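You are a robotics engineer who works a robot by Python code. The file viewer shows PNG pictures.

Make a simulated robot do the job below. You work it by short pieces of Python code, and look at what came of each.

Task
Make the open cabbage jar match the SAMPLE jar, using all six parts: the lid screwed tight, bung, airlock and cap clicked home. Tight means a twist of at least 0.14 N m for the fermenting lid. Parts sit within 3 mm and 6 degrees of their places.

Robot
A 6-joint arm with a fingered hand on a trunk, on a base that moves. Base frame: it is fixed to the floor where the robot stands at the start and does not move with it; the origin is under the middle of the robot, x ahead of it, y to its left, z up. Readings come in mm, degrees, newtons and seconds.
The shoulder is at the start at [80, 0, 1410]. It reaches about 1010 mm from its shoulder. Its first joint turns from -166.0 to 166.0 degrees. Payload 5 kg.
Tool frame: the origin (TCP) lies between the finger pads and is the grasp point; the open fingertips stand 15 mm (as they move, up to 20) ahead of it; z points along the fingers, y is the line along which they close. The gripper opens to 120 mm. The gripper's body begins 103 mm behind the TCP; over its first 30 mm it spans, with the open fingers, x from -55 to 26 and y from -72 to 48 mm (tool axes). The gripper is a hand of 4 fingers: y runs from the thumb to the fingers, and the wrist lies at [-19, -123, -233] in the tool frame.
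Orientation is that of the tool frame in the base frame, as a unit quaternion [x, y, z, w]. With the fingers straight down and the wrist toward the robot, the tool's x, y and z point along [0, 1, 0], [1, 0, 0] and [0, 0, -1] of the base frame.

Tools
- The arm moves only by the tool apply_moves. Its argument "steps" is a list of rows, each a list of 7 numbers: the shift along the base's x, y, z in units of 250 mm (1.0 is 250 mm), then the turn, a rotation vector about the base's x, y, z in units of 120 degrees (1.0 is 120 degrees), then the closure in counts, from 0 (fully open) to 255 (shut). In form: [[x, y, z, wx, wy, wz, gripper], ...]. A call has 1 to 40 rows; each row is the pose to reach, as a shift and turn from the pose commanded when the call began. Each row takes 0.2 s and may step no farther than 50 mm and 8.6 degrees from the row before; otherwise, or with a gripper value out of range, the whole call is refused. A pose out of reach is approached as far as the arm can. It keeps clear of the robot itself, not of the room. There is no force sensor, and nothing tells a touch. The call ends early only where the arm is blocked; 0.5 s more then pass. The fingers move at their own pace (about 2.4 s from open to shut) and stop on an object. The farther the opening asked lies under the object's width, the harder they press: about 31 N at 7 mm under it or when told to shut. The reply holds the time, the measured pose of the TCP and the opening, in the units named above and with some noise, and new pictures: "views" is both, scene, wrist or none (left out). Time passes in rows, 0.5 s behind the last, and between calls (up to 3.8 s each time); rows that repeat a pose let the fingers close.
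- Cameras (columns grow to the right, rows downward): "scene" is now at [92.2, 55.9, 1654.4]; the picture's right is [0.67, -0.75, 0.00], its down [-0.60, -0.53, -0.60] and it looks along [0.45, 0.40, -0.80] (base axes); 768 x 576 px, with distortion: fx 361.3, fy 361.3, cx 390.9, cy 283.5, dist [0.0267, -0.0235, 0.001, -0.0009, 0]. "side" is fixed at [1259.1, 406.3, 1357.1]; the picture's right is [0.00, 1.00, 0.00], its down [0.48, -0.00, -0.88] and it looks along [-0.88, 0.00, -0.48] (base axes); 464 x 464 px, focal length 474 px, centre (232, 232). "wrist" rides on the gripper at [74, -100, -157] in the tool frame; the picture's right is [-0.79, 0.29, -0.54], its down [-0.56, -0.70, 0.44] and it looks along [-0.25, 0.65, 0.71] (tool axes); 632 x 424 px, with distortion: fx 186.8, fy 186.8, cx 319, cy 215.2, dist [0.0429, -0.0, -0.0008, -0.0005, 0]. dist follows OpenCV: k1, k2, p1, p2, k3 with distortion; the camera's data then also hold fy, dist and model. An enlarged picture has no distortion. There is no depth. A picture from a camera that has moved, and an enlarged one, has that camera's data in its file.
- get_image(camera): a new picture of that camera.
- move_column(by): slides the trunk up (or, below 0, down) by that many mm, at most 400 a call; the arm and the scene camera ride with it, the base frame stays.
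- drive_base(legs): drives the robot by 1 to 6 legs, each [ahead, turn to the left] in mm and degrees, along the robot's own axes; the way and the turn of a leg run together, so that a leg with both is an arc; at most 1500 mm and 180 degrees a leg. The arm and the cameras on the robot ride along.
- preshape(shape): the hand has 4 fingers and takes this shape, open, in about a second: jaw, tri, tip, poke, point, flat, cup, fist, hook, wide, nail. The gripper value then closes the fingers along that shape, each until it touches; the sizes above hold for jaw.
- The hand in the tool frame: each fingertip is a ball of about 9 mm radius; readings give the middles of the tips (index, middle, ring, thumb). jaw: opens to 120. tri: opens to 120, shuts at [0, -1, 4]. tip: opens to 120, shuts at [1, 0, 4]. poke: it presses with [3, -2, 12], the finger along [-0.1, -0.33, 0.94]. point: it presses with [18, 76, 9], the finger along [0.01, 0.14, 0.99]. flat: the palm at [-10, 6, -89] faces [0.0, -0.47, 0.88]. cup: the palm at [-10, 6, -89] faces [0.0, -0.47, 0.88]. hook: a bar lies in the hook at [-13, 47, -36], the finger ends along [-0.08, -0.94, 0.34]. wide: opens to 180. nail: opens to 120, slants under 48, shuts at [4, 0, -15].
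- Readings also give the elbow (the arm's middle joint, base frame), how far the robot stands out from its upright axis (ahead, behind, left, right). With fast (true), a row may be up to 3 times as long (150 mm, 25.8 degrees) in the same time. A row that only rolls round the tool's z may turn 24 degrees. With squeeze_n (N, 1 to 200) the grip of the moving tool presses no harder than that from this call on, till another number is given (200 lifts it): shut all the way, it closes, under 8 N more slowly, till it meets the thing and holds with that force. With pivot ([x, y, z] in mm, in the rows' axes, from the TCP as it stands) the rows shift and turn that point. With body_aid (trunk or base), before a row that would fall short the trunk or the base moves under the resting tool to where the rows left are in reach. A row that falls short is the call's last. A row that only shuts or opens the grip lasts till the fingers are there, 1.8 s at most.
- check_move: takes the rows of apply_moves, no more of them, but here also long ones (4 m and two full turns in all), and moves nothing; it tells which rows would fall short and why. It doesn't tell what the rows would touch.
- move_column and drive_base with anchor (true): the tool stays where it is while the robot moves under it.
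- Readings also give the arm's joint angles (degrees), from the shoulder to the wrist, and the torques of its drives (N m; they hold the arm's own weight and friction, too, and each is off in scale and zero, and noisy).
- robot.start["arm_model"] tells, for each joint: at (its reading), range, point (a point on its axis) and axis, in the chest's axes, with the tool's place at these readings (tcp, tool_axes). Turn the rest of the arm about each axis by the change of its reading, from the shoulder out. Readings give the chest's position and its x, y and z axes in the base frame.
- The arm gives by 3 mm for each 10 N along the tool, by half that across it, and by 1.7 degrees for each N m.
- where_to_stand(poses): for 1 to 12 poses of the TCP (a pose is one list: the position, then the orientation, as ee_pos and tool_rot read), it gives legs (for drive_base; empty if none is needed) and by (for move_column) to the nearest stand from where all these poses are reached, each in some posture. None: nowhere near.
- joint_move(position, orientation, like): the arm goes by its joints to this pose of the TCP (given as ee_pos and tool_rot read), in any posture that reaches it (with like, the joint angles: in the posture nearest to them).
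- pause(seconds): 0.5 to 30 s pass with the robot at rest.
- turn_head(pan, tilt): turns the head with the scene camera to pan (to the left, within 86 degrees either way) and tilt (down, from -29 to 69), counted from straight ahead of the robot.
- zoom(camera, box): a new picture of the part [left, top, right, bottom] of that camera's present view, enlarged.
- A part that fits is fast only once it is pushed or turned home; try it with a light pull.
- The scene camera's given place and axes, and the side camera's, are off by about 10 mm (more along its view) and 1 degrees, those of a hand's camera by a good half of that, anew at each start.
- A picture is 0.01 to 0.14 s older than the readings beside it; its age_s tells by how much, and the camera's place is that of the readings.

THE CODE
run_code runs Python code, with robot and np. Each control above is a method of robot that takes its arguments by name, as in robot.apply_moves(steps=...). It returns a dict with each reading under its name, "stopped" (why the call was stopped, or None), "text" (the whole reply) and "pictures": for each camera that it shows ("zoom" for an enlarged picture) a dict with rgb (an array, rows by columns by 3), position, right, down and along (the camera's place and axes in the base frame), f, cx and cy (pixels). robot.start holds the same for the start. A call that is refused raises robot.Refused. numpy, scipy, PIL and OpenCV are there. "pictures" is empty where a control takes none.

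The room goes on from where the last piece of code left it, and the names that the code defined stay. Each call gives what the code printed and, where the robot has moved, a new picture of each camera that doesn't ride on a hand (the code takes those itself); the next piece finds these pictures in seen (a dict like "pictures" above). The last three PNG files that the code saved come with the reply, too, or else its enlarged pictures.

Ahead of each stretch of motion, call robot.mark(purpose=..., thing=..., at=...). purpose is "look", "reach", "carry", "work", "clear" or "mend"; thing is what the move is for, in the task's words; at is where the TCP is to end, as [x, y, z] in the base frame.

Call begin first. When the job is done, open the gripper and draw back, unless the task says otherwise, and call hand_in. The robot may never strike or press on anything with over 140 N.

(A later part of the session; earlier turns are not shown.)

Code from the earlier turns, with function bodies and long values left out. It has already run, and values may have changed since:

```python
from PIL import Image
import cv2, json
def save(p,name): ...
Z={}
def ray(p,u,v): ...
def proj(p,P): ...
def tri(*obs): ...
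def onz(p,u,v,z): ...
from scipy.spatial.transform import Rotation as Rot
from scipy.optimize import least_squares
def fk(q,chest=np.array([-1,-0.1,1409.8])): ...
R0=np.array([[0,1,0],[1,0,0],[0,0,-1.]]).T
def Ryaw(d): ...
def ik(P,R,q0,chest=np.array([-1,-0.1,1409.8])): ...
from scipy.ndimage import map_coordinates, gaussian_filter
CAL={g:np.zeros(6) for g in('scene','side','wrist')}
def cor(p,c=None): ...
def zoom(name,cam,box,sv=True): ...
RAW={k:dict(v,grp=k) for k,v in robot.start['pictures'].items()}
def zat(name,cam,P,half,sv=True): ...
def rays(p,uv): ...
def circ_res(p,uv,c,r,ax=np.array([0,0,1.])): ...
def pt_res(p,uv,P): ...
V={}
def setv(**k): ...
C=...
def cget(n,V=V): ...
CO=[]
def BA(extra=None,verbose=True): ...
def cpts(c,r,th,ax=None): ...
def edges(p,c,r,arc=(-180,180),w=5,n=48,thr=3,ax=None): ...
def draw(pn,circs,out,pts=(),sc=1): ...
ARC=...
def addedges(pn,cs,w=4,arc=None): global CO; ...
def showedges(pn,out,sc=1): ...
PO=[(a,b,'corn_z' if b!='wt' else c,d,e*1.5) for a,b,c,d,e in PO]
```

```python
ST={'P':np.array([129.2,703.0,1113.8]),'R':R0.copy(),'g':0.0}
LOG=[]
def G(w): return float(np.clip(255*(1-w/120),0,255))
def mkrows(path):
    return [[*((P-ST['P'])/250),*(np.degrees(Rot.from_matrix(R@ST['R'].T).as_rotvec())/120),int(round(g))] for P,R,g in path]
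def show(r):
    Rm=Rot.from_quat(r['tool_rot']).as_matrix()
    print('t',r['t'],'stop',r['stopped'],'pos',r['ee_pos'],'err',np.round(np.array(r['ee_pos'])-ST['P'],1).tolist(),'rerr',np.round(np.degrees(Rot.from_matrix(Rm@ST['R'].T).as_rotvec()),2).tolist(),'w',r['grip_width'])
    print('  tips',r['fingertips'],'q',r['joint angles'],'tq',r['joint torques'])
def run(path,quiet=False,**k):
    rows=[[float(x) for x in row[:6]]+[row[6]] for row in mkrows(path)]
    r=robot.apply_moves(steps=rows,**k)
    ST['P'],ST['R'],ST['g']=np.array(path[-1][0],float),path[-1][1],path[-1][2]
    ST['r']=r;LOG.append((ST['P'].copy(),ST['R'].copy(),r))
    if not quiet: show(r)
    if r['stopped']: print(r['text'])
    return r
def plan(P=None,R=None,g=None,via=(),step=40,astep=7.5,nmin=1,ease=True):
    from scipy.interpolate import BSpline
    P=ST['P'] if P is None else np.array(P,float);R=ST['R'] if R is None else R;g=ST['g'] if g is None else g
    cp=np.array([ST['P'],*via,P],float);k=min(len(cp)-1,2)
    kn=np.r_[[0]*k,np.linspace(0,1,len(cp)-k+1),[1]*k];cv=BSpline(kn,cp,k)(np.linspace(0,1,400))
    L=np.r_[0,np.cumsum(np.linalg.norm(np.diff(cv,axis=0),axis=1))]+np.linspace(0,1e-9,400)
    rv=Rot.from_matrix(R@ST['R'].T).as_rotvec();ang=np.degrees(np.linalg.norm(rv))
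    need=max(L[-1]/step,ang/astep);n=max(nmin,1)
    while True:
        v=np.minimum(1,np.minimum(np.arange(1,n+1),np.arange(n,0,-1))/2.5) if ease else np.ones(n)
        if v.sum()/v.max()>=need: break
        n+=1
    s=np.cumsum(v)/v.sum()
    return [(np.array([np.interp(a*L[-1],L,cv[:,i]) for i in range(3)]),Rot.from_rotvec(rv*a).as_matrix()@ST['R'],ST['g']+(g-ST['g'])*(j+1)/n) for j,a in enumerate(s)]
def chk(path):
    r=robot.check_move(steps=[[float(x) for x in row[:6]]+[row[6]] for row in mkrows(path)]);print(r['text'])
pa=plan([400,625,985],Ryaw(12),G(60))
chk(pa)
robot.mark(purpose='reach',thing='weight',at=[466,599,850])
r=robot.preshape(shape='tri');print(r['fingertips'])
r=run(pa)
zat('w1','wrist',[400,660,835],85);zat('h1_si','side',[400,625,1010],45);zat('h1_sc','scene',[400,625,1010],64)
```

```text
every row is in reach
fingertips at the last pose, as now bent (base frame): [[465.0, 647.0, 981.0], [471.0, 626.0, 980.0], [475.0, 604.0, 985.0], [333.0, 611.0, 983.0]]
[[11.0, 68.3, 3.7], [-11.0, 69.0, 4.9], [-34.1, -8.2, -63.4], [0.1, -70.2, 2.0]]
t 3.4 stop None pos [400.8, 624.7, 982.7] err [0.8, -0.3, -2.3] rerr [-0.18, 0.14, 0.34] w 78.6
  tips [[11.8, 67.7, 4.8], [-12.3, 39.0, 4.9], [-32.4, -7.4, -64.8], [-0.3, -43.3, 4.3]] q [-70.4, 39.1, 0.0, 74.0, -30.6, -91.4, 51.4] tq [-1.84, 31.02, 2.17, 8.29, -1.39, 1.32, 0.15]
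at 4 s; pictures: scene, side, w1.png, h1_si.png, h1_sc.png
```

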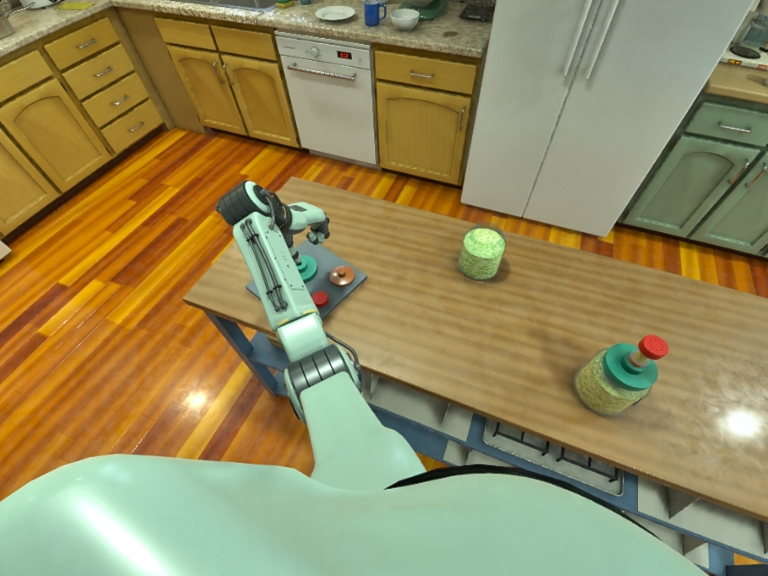

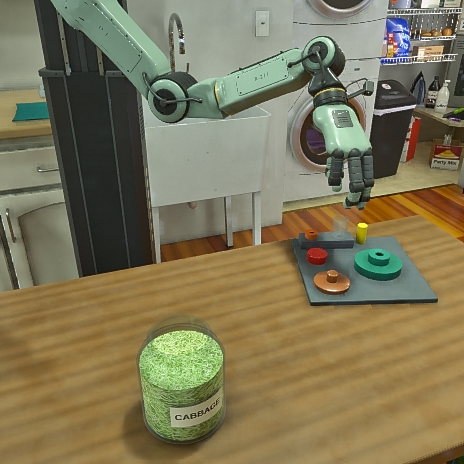

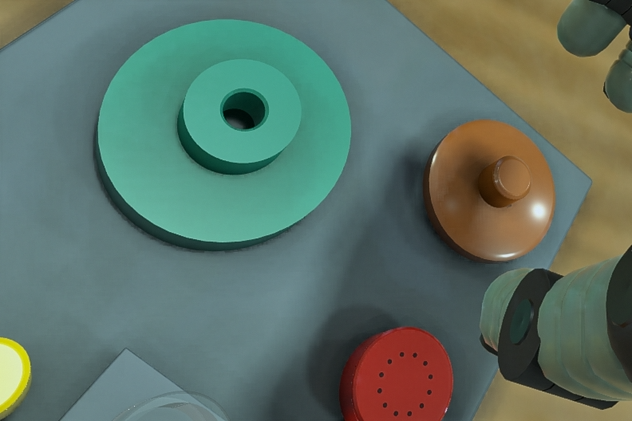

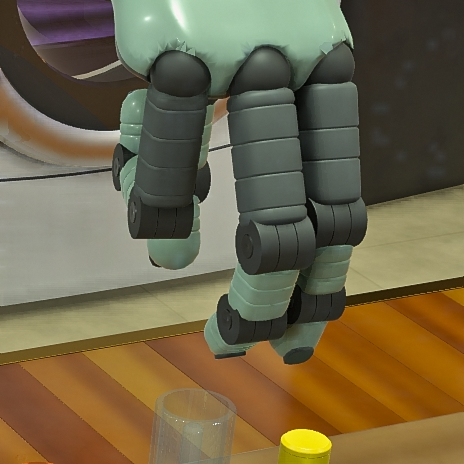

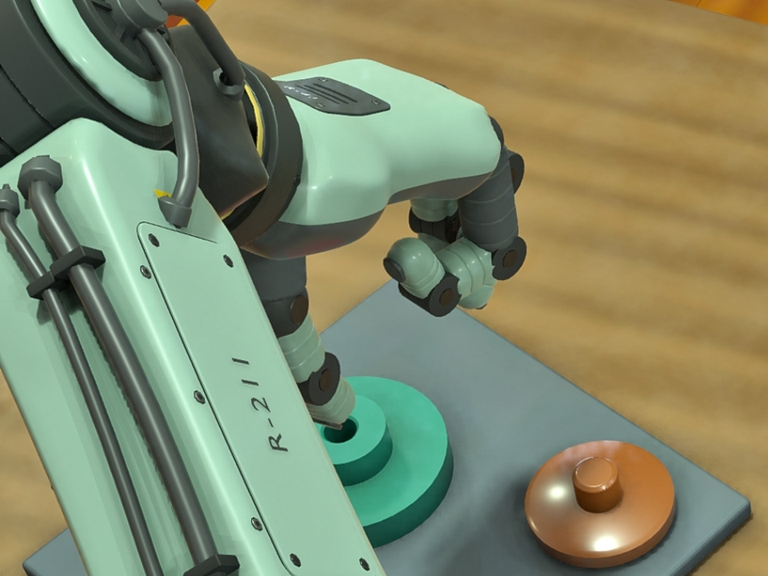

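```python
print(ST['r']['text'])
zat('w1b','wrist',[330,620,845],75);zat('w1c','wrist',[420,625,985],70);zat('h1_si2','side',[400,625,1010],45)
print(Z['w1']['position'],Z['w1b']['position'])
```

```text
t: 3.4
ee_pos: [400.8, 624.7, 982.7]
tool_rot: [0.627, 0.779, -0.002, 0.0]
grip_width: 78.6
shape: tri
fingertips: [[11.8, 67.7, 4.8], [-12.3, 39.0, 4.9], [-32.4, -7.4, -64.8], [-0.3, -43.3, 4.3]]
joint angles: [-70.4, 39.1, 0.0, 74.0, -30.6, -91.4, 51.4]
joint torques: [-1.84, 31.02, 2.17, 8.29, -1.39, 1.32, 0.15]
elbow: [175.5, 273.0, 1120.3]
joints allow a turn about the tool's z of: [50.0, -130.0]
trunk travel left (down, up): [-689.0, 151.0]
robot x, y, heading: [-1.1, 2.9, -0.1]
stands out: [484.0, 296.0, 689.0, 338.0]
chest position: [-1.0, -0.1, 1409.8]
chest axes: [[1.0, 0.0, 0.0], [0.0, 1.0, -0.0003], [0.0, 0.0003, 1.0]]
head pan, tilt: [41.7, 53.0]
[ 289.3  675.7 1140.1] [ 289.3  675.7 1140.1]
at 4 s; pictures: w1b.png, w1c.png, h1_si2.png
```

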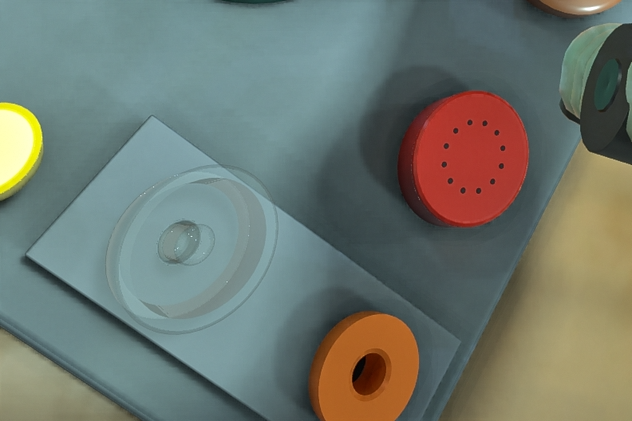

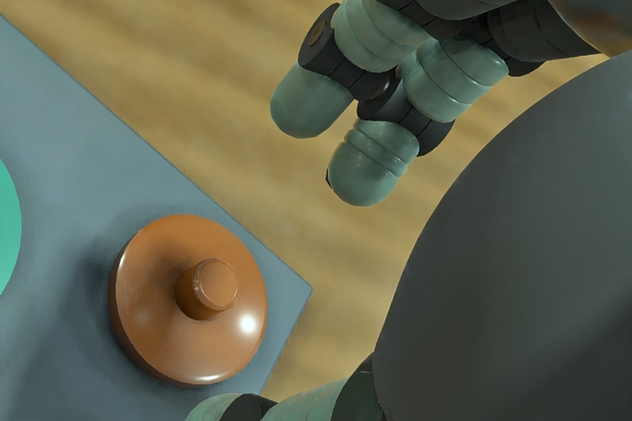

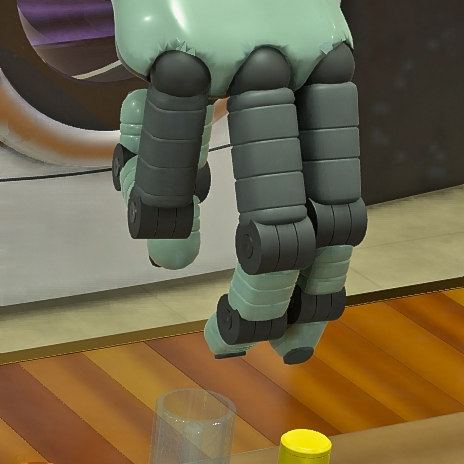

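```python
CO=[o for o in CO if o[1] not in('air','bungb','wtb')]
PO.append(('w1','cpm','corn_z',(592,181),1.5));PO.append(('w1','wt','knob_z',(512,177),1.));PO.append(('w1c','wt','knob_z',(215,283),1.))
PO+=[('w1b','capc','capc_z',(474,157),.5),('w1','capc','capc_z',(406,384),.5),('z1','capc','capc_z',(448.5,370),.5),('wt_si','capc','capc_z',(150.5,73.5),.5),('tray_w','capc','capc_z',(427,262),.7)]
setv(capc_x=V['cap_x'],capc_y=V['cap_y'],capc_z=V['cap_z'])
PO+=[('w1b','b1','blk_z',(152,115),.5),('w1b','b2','blk_z',(26,256),.5),('w1b','b3','blk_z',(461,341),.5),('w1','b1','blk_z',(126,348),.5),
('air_sc','b1','blk_z',(345,172),.5),('air_sc','b2','blk_z',(216,277),.5),('air_sc','b3','blk_z',(685,434),.5),('air_sc','b4','blk_z',(558,548),.5),
('rack_si','b1','blk_z',(350,234),.5),('rack_si','b2','blk_z',(327,188),.5),('rack_si','b3','blk_z',(64,238),.5),('rack_si','b4','blk_z',(48,193),.5),
('tray_w','b1','blk_z',(315,248),.7),('tray_w','b2','blk_z',(295,291),.7),('tray_w','b4','blk_z',(431,372),.7)]
setv(b1_x=320,b1_y=670,b2_x=280,b2_y=670,b3_x=320,b3_y=560,b4_x=280,b4_y=560)
s=BA(verbose=False)
for w in(6,3):
    addedges('w1',['boss','lidt','bossb'],w);addedges('w1b',['bung'],w,arc=(90,270))
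    s=BA(verbose=w==3)
draw('w1',list(C),'a.png',sc=2);draw('w1b',list(C),'b.png',sc=2);draw('w1c',list(C),'c.png',sc=2)
```

```text
pt z1 wt 1.08
  pt z3 wt 1.92
  pt z1 cmp 1.43
  pt z3 cmp 1.1
  pt tray_w cmp 1.19
  pt z1 cmm 1.17
  pt z3 cmm 1.1
  pt tray_w b4 1.66
  circ jar_sc cab 36 0.36
  circ mouth_si cab 36 0.48
{'scene': [1.0, 2.52, 0.0, -0.27, -0.95, 0.01], 'side': [4.67, -7.01, -7.16, 0.01, -0.55, -0.22], 'wrist': [-2.74, -0.34, 0.45, -0.33, -0.29, -0.19]}
{'b1_x': 320.7, 'b1_y': 678.6, 'b2_x': 281.0, 'b2_y': 676.8, 'b3_x': 326.6, 'b3_y': 559.2, 'b4_x': 286.9, 'b4_y': 557.2, 'bell_r': 10.7, 'bell_x': 291.5, 'bell_y': 701.8, 'bell_z': 861.6, 'blk_z': 837.8, 'boss_r': 22.1, 'boss_z': 851.3, 'bung_r': 14.1, 'bung_x': 305.5, 'bung_y': 583.1, 'bung_z': 850.4, 'cab_r': 56.7, 'cab_z': 908.2, 'cap_r': 21.4, 'cap_x': 370.5, 'cap_y': 588.0, 'cap_z': 833.7, 'capc_x': 370.6, 'capc_y': 587.9, 'capc_z': 834.1, 'cmm_x': 273.8, 'cmm_y': 541.0, 'cmp_x': 260.3, 'cmp_y': 791.0, 'corn_z': 813.6, 'cpm_x': 522.9, 'cpm_y': 554.3, 'cpp_x': 509.8, 'cpp_y': 803.6, 'jar_x': 775.4, 'jar_y': 336.3, 'knob_r': 11.8, 'knob_z': 845.9, 'knobb_z': 830.1, 'lid_r': 48.7, 'lid_x': 403.2, 'lid_y': 712.3, 'lidt_z': 834.2, 'mouth_r': 43.0, 'mouth_z': 948.9, 'tray_z': 816.2, 'wt_x': 469.2, 'wt_y': 603.0}
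at 4 s; pictures: a.png, b.png, c.png
```

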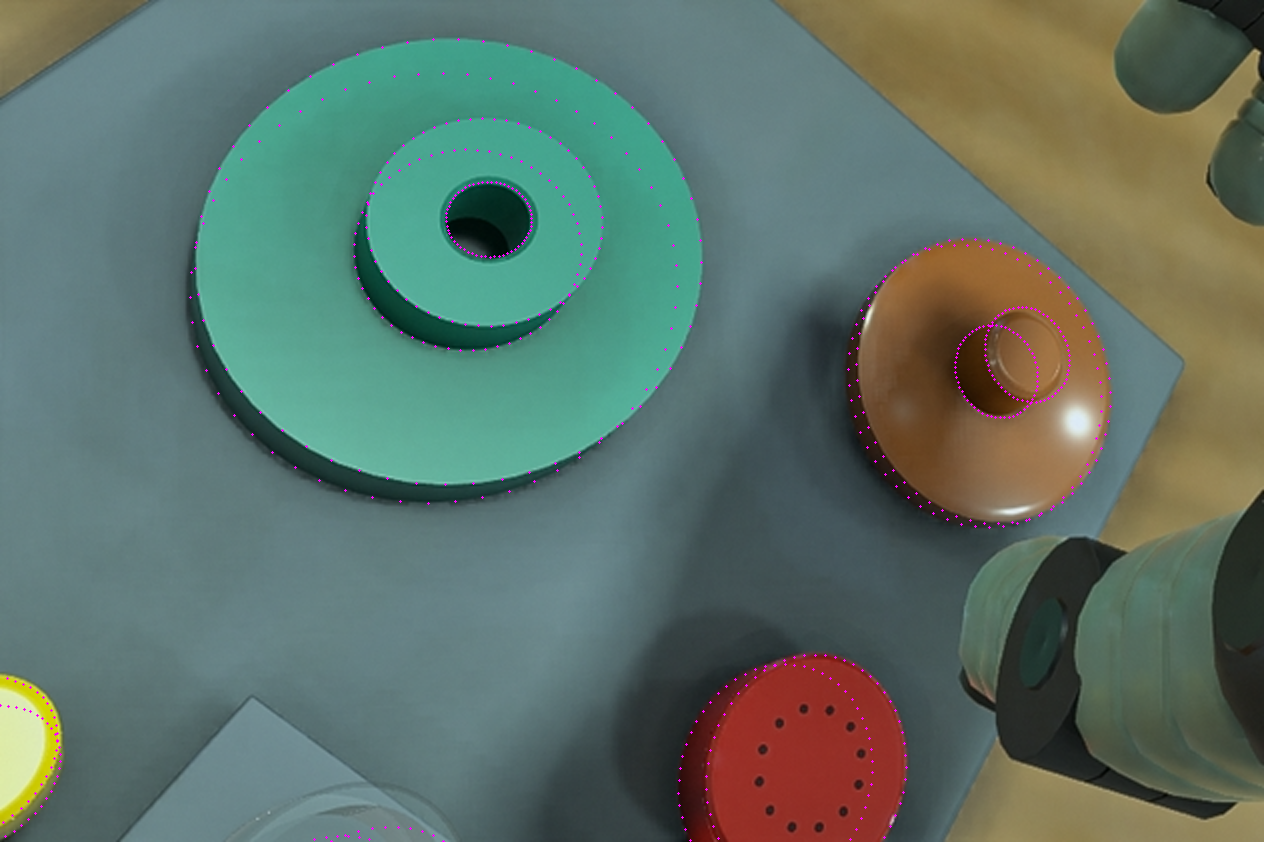

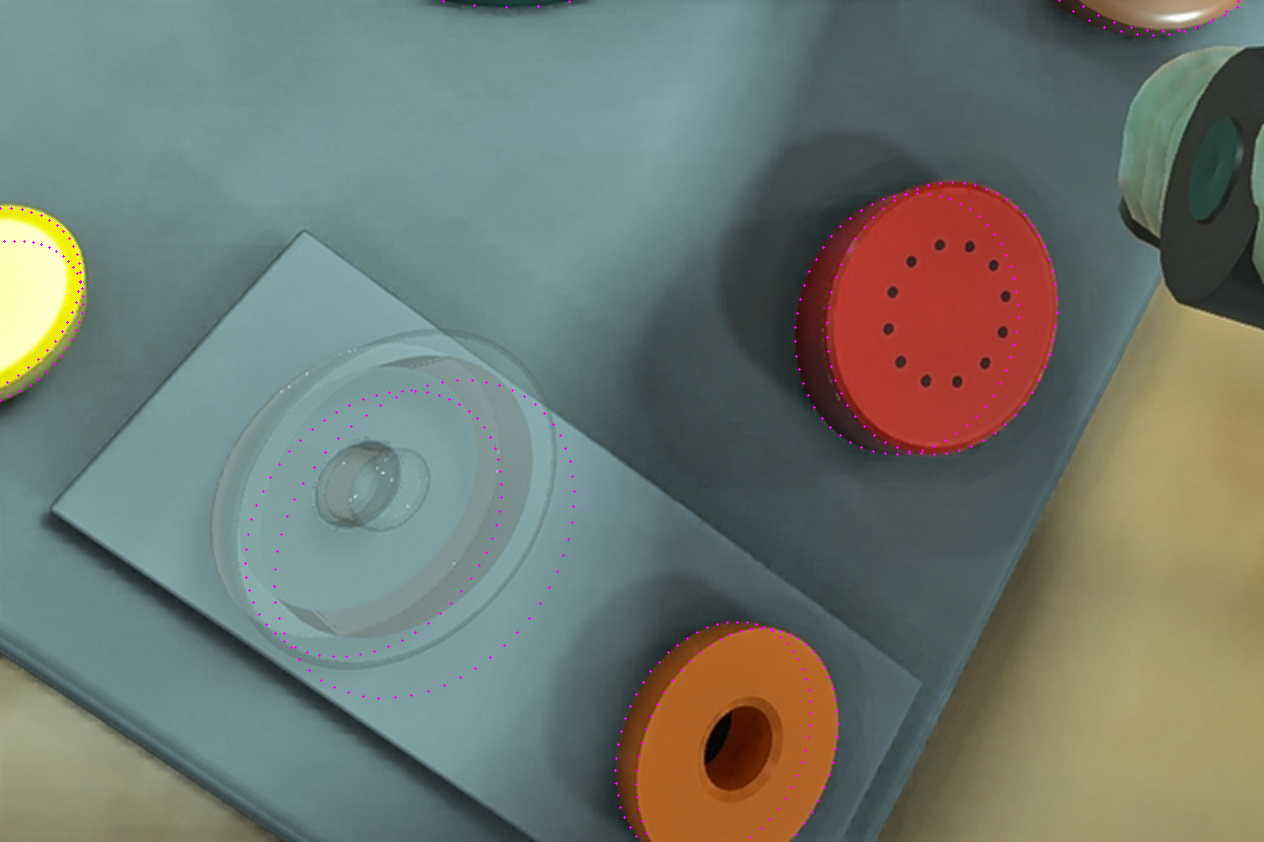

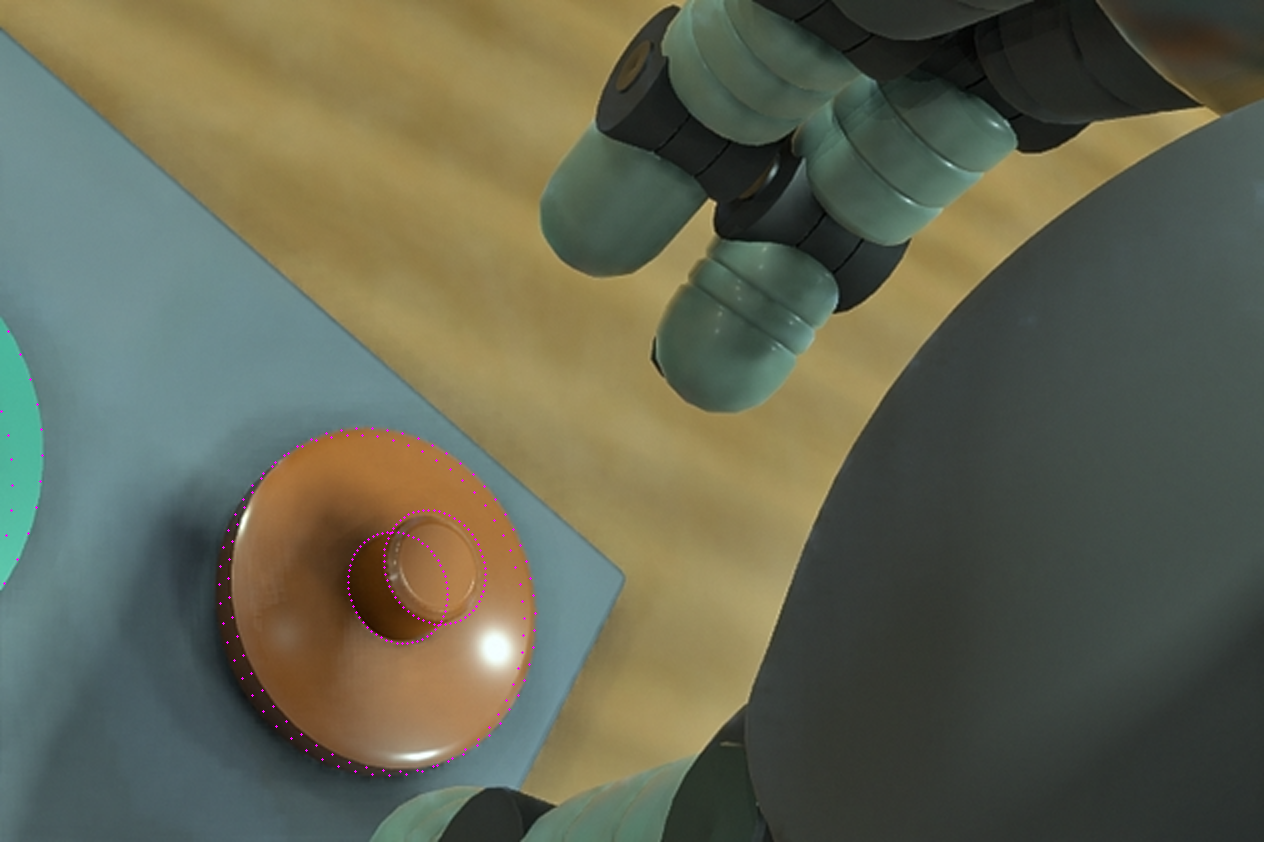

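```python
r=run(plan([469,603,885],Ryaw(20),G(44),via=[[460,606,940]]))
zat('w2','wrist',[469,603,860],70);zat('h2_si','side',[469,603,880],45);zat('w2b','wrist',[403,712,840],60,sv=False);zat('h2_sc','scene',[469,603,880],64)
```

```text
t 6.0 stop None pos [470.6, 603.5, 884.3] err [1.6, 0.5, -0.7] rerr [-0.04, -0.25, 0.2] w 42.7
  tips [[11.8, 30.6, 3.5], [-10.9, 28.2, 4.8], [-33.6, -8.3, -65.9], [-0.5, -26.8, 2.8]] q [-62.6, 35.7, 0.0, 63.4, -25.5, -71.7, 44.5] tq [-1.72, 30.44, 2.19, 8.62, -1.28, 1.47, 0.19]
at 6 s; pictures: scene, side, w2.png, h2_si.png, h2_sc.png
```

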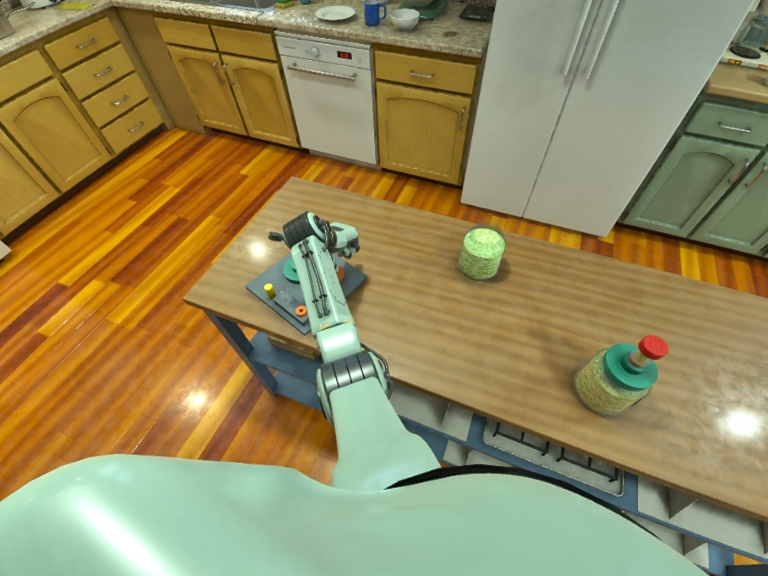

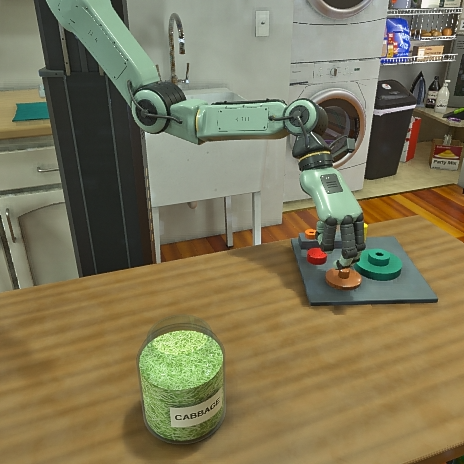

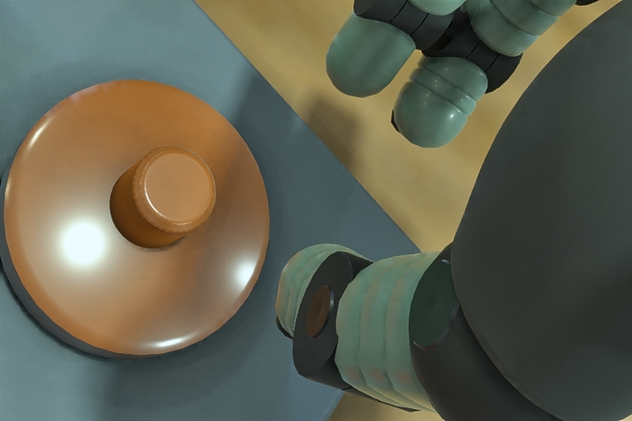

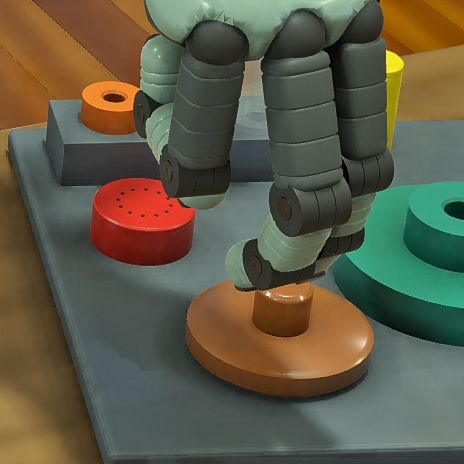

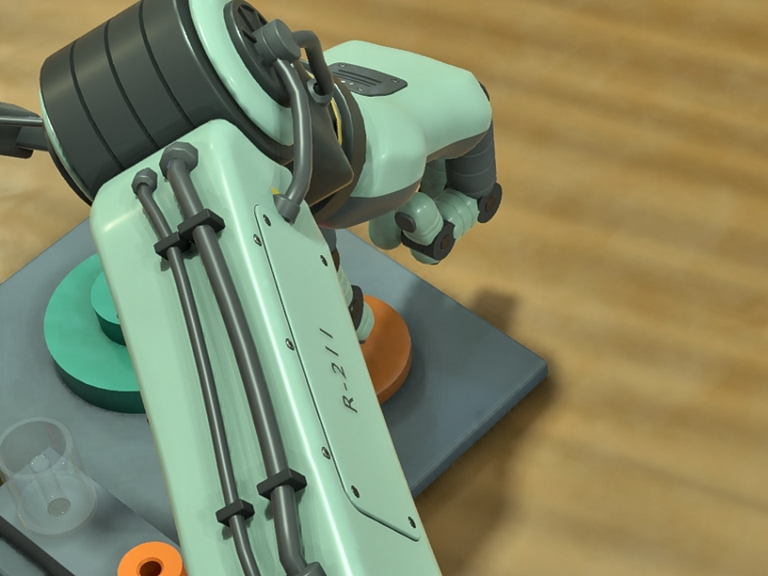

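```python
def toolpose(r=None):
    r=r or ST['r'];return np.array(r['ee_pos']),Rot.from_quat(r['tool_rot']).as_matrix()
def tipsw(r=None):
    r=r or ST['r'];P,R=toolpose(r);return P+np.array(r['fingertips'])@R.T
print(tipsw());print(ST['r']['text'])
print('knob now',tri((cor(Z['w2']),175,188),(cor(Z['h2_si']),284,291)))
for n in('w2','h2_si','h2_sc'):
    draw(n,['wtt','knob','knobb','boss','lidt','cap','bung'],n+'_d.png',proj(cor(Z[n]),tipsw()),sc=2)
```

```text
[[495.3 625.1 880.9]
 [500.9 603.  879.6]
 [474.1 569.1 950.2]
 [445.6 593.8 881.4]]
t: 6.0
ee_pos: [470.6, 603.5, 884.3]
tool_rot: [0.572, 0.82, 0.001, 0.002]
grip_width: 42.7
shape: tri
fingertips: [[11.8, 30.6, 3.5], [-10.9, 28.2, 4.8], [-33.6, -8.3, -65.9], [-0.5, -26.8, 2.8]]
joint angles: [-62.6, 35.7, 0.0, 63.4, -25.5, -71.7, 44.5]
joint torques: [-1.72, 30.44, 2.19, 8.62, -1.28, 1.47, 0.19]
elbow: [204.2, 239.3, 1103.1]
joints allow a turn about the tool's z of: [40.0, -100.0]
trunk travel left (down, up): [-689.0, 151.0]
robot x, y, heading: [-1.1, 2.9, -0.1]
stands out: [548.0, 296.0, 649.0, 338.0]
chest position: [-1.0, -0.2, 1409.8]
chest axes: [[1.0, 0.0, 0.0], [0.0, 1.0, -0.0002], [0.0, 0.0002, 1.0]]
head pan, tilt: [41.7, 53.0]
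knob now (array([452.9, 629.9, 843.1]), [0.02327136469852024, 0.023271364698503005])
at 6 s; pictures: w2_d.png, h2_si_d.png, h2_sc_d.png
```

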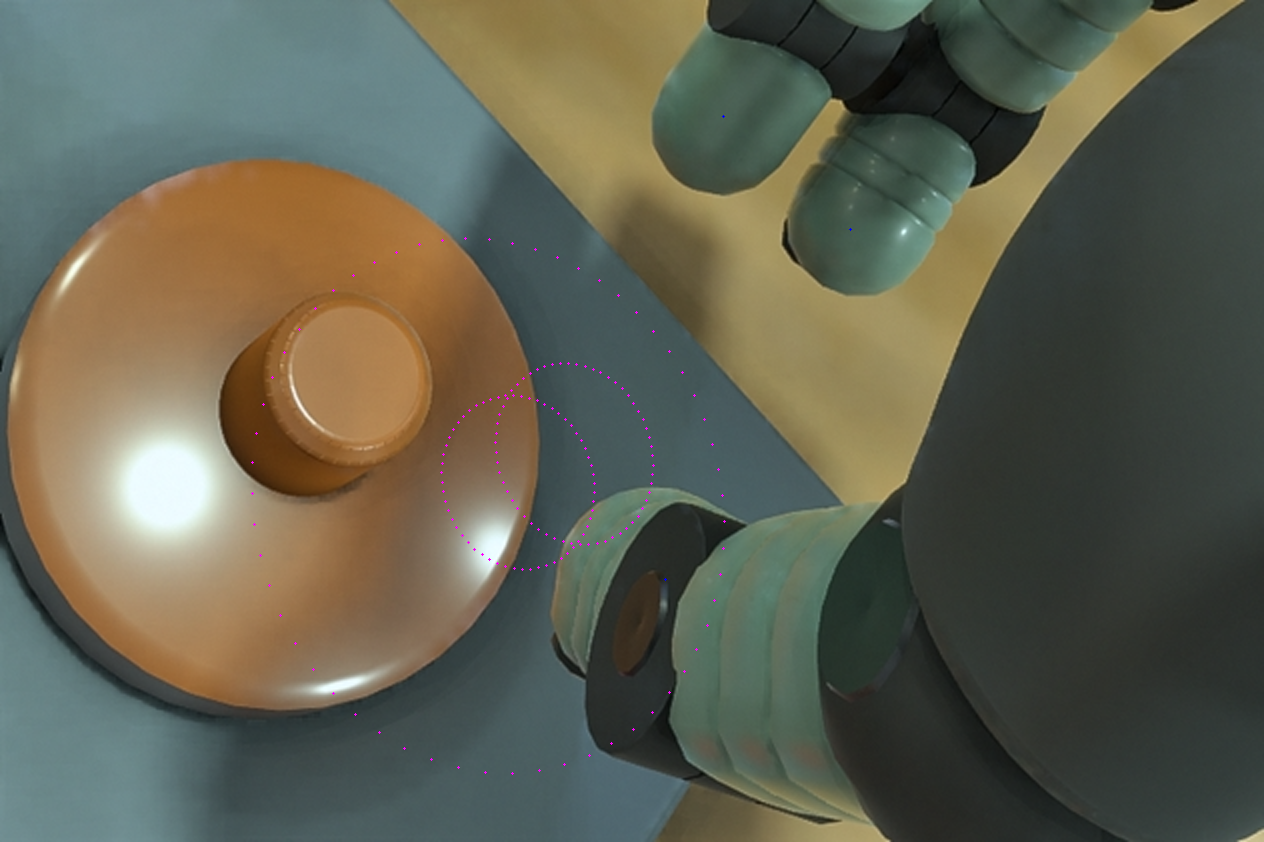

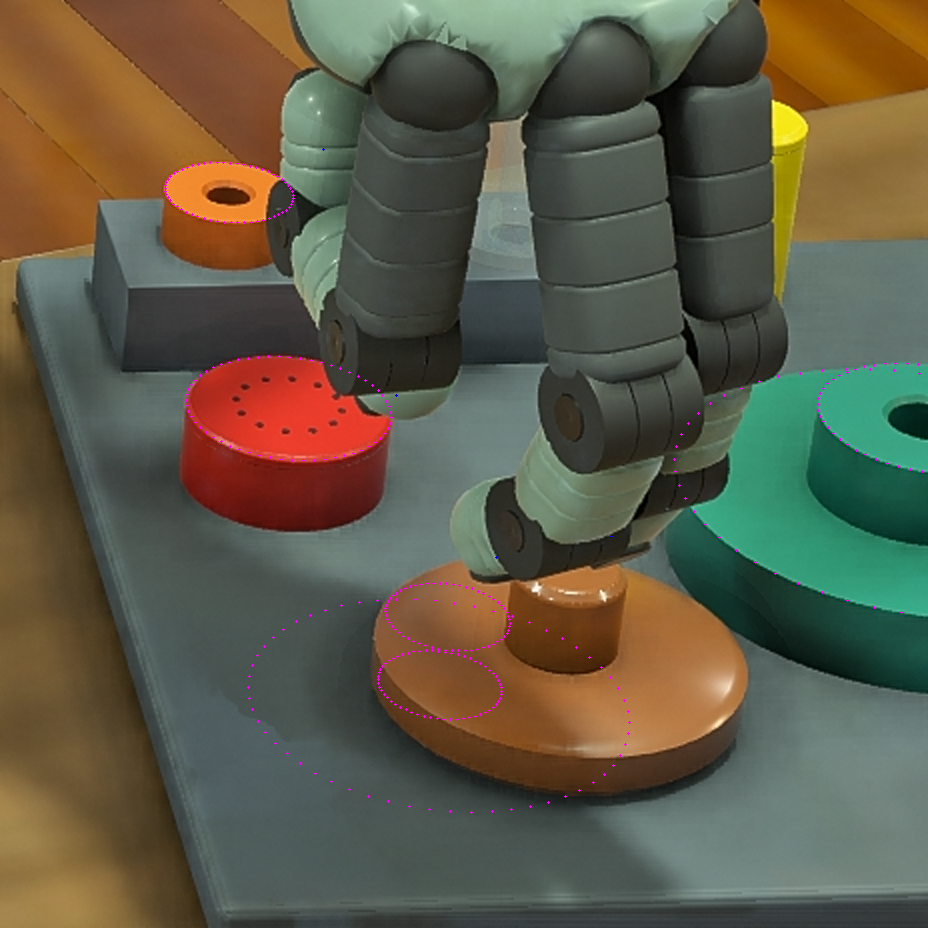

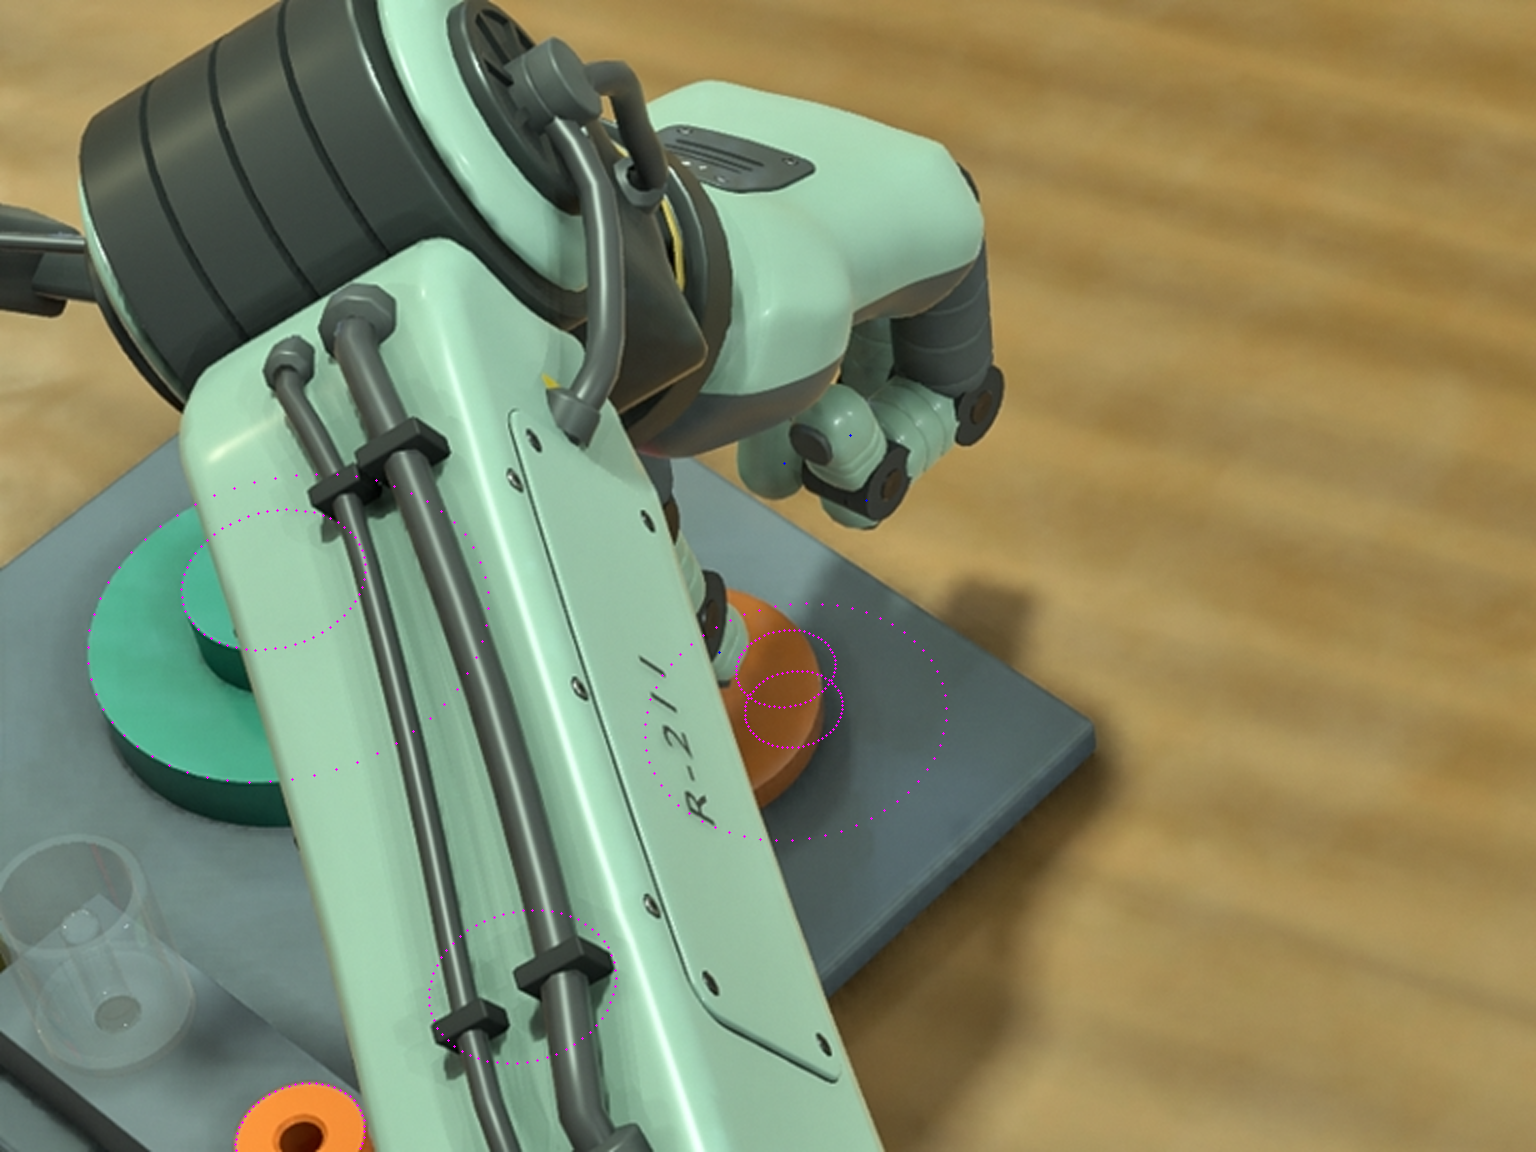

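```python
SL={}
def pid(p): return tuple(np.round(p['position'],1)) if p['grp']=='wrist' else None
def cor(p,c=None,sl=None):
    c=CAL[p['grp']] if c is None else c
    if p['grp']=='wrist': c=c+(SL.get(pid(p),np.zeros(6)) if sl is None else sl)
    M=np.stack([p['right'],p['down'],p['along']],1); U,_,Vt=np.linalg.svd(M); M=U@Vt
    M2=M@Rot.from_rotvec(np.radians(c[3:6])).as_matrix()
    q=dict(p);q['position']=p['position']+M@c[:3];q['right'],q['down'],q['along']=M2.T
    return q
TO=[] # pic, world point, uv, sigma
def BA(verbose=True,only=None):
    names=set()
    for o in PO: names|={o[1]+'_x',o[1]+'_y',o[2]}
    for o in CO: a,z,r=C[o[1]];names|={a+'_x',a+'_y',z,r}
    names=sorted(names);Gs=list(CAL);ids=sorted({pid(Z[o[0]]) for o in PO+CO}-{None})
    sig={'scene':[8,8,12,1,1,1],'side':[8,8,12,1,1,1],'wrist':[4,4,6,.5,.5,.5]}
    x0=np.r_[np.concatenate([CAL[g] for g in Gs]+[SL.get(i,np.zeros(6)) for i in ids]),[V[n] for n in names]];m=6*(len(Gs)+len(ids))
    def f(x,rep=False):
        cal={g:x[6*i:6*i+6] for i,g in enumerate(Gs+ids)};v=dict(V);v.update(zip(names,x[m:]));cache={}
        def P(n):
            if n not in cache: cache[n]=cor(Z[n],cal[Z[n]['grp']],cal.get(pid(Z[n])))
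            return cache[n]
        r=[cal[g]/sig[g] for g in Gs]+[cal[i]/[.6,.6,.6,.15,.15,.15] for i in ids]
        for pn,a,z,uv,s in PO:
            e=pt_res(P(pn),uv,np.array([v[a+'_x'],v[a+'_y'],v[z]]));r.append(e/s)
            if rep and np.linalg.norm(e)>1.0: print('  pt',pn,a,np.round(np.linalg.norm(e),2))
        for pn,cn,uv in CO:
            e=circ_res(P(pn),uv,*cget(cn,v));r.append(e/0.3*np.sqrt(min(1,6/len(e))))
            if rep and np.sqrt(np.mean(e**2))>.35: print('  circ',pn,cn,len(e),np.round(np.sqrt(np.mean(e**2)),2))
        for pn,W,uv,s in TO:
            e=pt_res(cor(Z[pn],cal[Z[pn]['grp']],np.zeros(6)),uv,W);r.append(e/s)
            if rep: print('  tip',pn,np.round(np.linalg.norm(e),2))
        r.append((x[m:]-x0[m:])/100)
        return np.concatenate(r)
    s=least_squares(f,x0,loss='soft_l1',f_scale=1.5,max_nfev=25)
    for i,g in enumerate(Gs): CAL[g]=s.x[6*i:6*i+6]
    for i,g in enumerate(ids): SL[g]=s.x[6*(i+3):6*(i+3)+6]
    V.update(zip(names,map(float,s.x[m:])))
    if verbose:
        f(s.x,True);print({g:np.round(CAL[g],2).tolist() for g in Gs});print({n:round(V[n],1) for n in names if only is None or n.split('_')[0] in only})
    return s
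setv(wt2_x=453,wt2_y=630,wt_r=36.3,wtt_z=825,knobt_r=9)
C.update({'knobb2':('wt2','knobb_z','knob_r'),'wtt2':('wt2','wtt_z','wt_r'),'knob2':('wt2','knob_z','knobt_r')});ARC.update(knobb2=(-65,65),wtt2=(80,280))
PO=[o for o in PO if not(o[1]=='wt' and o[0] in('z1','z3'))]
PO+=[('w2','wt2','knob_z',(177,187.5),.5),('wt_si','wt','knob_z',(243,195),.7),('h1_sc','wt','knob_z',(596,471),.7)]
t=tipsw();TO+=[('w2',t[0],(360,63),1.),('w2',t[1],(428,113),1.),('h2_si',t[3],(203,193),1.5),('h2_sc',t[0],(387,231),1.5)]
t=tipsw(LOG[0][2]);TO+=[('w1c',t[0],(301,108),1.),('w1c',t[1],(361,172),1.)]
for w in (7,3):
    addedges('w2',['knobb2','wtt2'],w);addedges('h2_si',['knobb2','bung','cap'],w);addedges('w2b',['boss','lidt','bossb'],w);addedges('w1c',['wtt','knobb'],w)
    s=BA(verbose=w==3)
showedges('w2','a.png',2);showedges('w2b','b.png',2)
```

```text
pt z1 cmp 1.45
  pt z3 cmp 1.05
  pt tray_w cmp 1.18
  pt z1 cmm 1.1
  pt z3 cmm 1.14
  pt w1c wt 1.06
  pt tray_w b4 1.64
  circ jar_sc cab 36 0.36
  circ mouth_si cab 36 0.48
  circ h2_si cap 29 0.44
  tip w2 0.77
  tip w2 1.33
  tip h2_si 1.83
  tip h2_sc 1.18
  tip w1c 15.29
  tip w1c 2.27
{'scene': [0.84, 3.21, 3.31, -0.25, -0.91, 0.03], 'side': [4.76, -5.09, -6.06, 0.02, -0.55, -0.19], 'wrist': [-2.6, -1.05, 3.12, -0.41, -0.29, -0.17]}
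{'b1_x': 322.1, 'b1_y': 678.3, 'b2_x': 282.4, 'b2_y': 676.6, 'b3_x': 327.9, 'b3_y': 559.1, 'b4_x': 288.2, 'b4_y': 557.1, 'bell_r': 10.7, 'bell_x': 293.0, 'bell_y': 701.4, 'bell_z': 860.2, 'blk_z': 836.5, 'boss_r': 22.0, 'boss_z': 849.9, 'bung_r': 14.1, 'bung_x': 306.8, 'bung_y': 582.9, 'bung_z': 849.0, 'cab_r': 56.6, 'cab_z': 906.6, 'cap_r': 21.3, 'cap_x': 371.7, 'cap_y': 587.8, 'cap_z': 832.3, 'capc_x': 371.9, 'capc_y': 587.7, 'capc_z': 832.7, 'cmm_x': 275.2, 'cmm_y': 541.0, 'cmp_x': 261.8, 'cmp_y': 790.6, 'corn_z': 812.3, 'cpm_x': 523.8, 'cpm_y': 554.1, 'cpp_x': 510.9, 'cpp_y': 803.1, 'jar_x': 775.9, 'jar_y': 336.4, 'knob_r': 11.3, 'knob_z': 844.9, 'knobb_z': 828.2, 'lid_r': 48.6, 'lid_x': 404.4, 'lid_y': 711.9, 'lidt_z': 832.8, 'mouth_r': 42.9, 'mouth_z': 947.3, 'tray_z': 814.8, 'wt2_x': 454.6, 'wt2_y': 629.4, 'wt_r': 36.1, 'wt_x': 470.1, 'wt_y': 602.8, 'wtt_z': 825.5}
at 6 s; pictures: a.png, b.png
```

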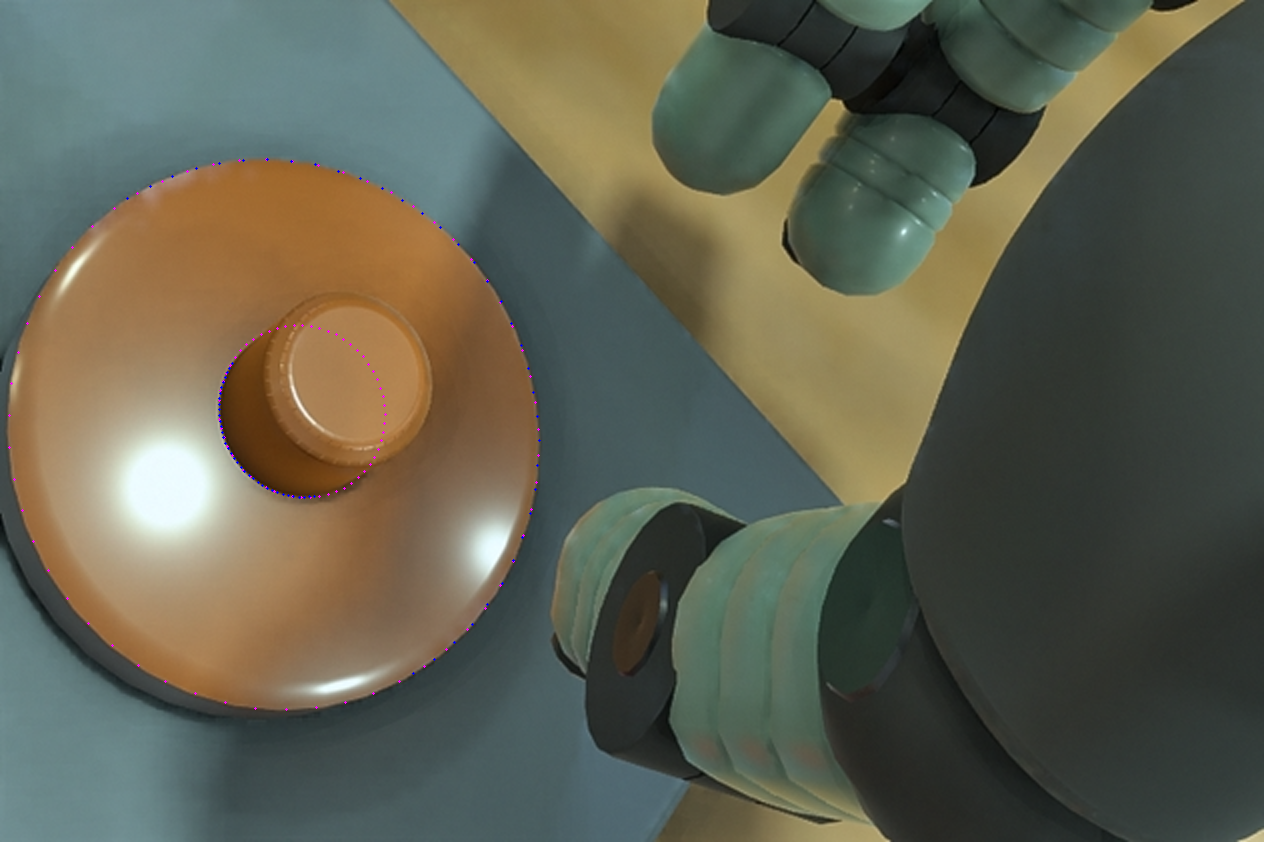

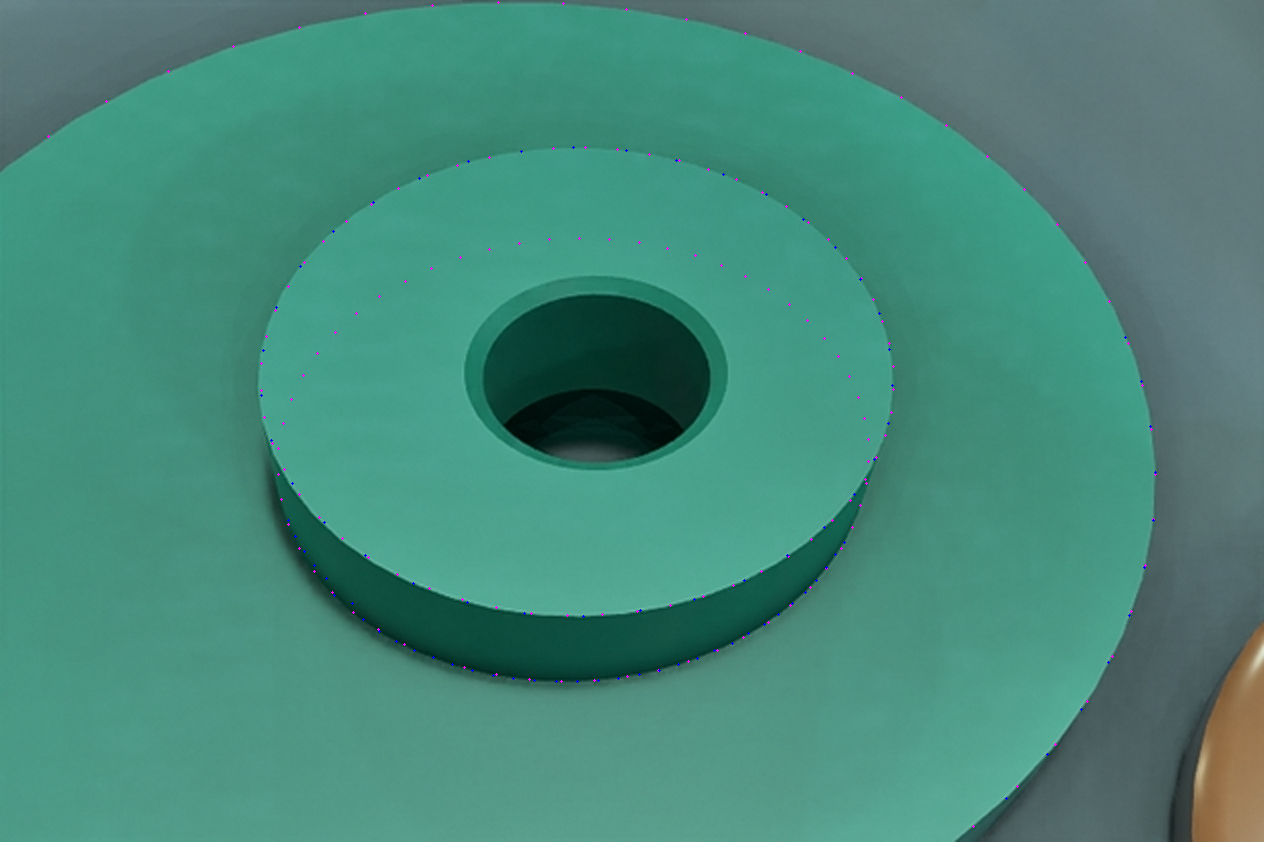

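```python
TO=[o for o in TO if not(o[0]=='w1c')]
OFF=np.array([1.0,0.1,-1.0])
def tcp_for(c,yaw,yo=2.0,xo=0.):
    return np.array(c,float)-Ryaw(yaw)@np.array([xo,yo,0])-OFF
T=tcp_for([454.6,629.4,843],20)
robot.mark(purpose='reach',thing='weight',at=T.tolist())
r=run(plan(T,via=[T+[0,0,38],T+[0,0,25]],step=18))
zat('w3','wrist',[454.6,629.4,835],60);zat('h3_si','side',[454.6,629.4,845],38)
```

```text
t 7.5 stop None pos [452.5, 630.1, 844.1] err [0.8, 1.5, 0.1] rerr [-0.04, -0.25, 0.2] w 42.6
  tips [[10.9, 29.5, 4.6], [-10.9, 30.7, 4.8], [-33.6, -8.3, -65.9], [-0.4, -31.9, 3.3]] q [-65.2, 39.1, 0.0, 50.5, -28.4, -64.4, 51.6] tq [-0.9, 31.56, 2.13, 8.62, -1.3, 1.37, 0.17]
at 8 s; pictures: scene, side, w3.png, h3_si.png
```

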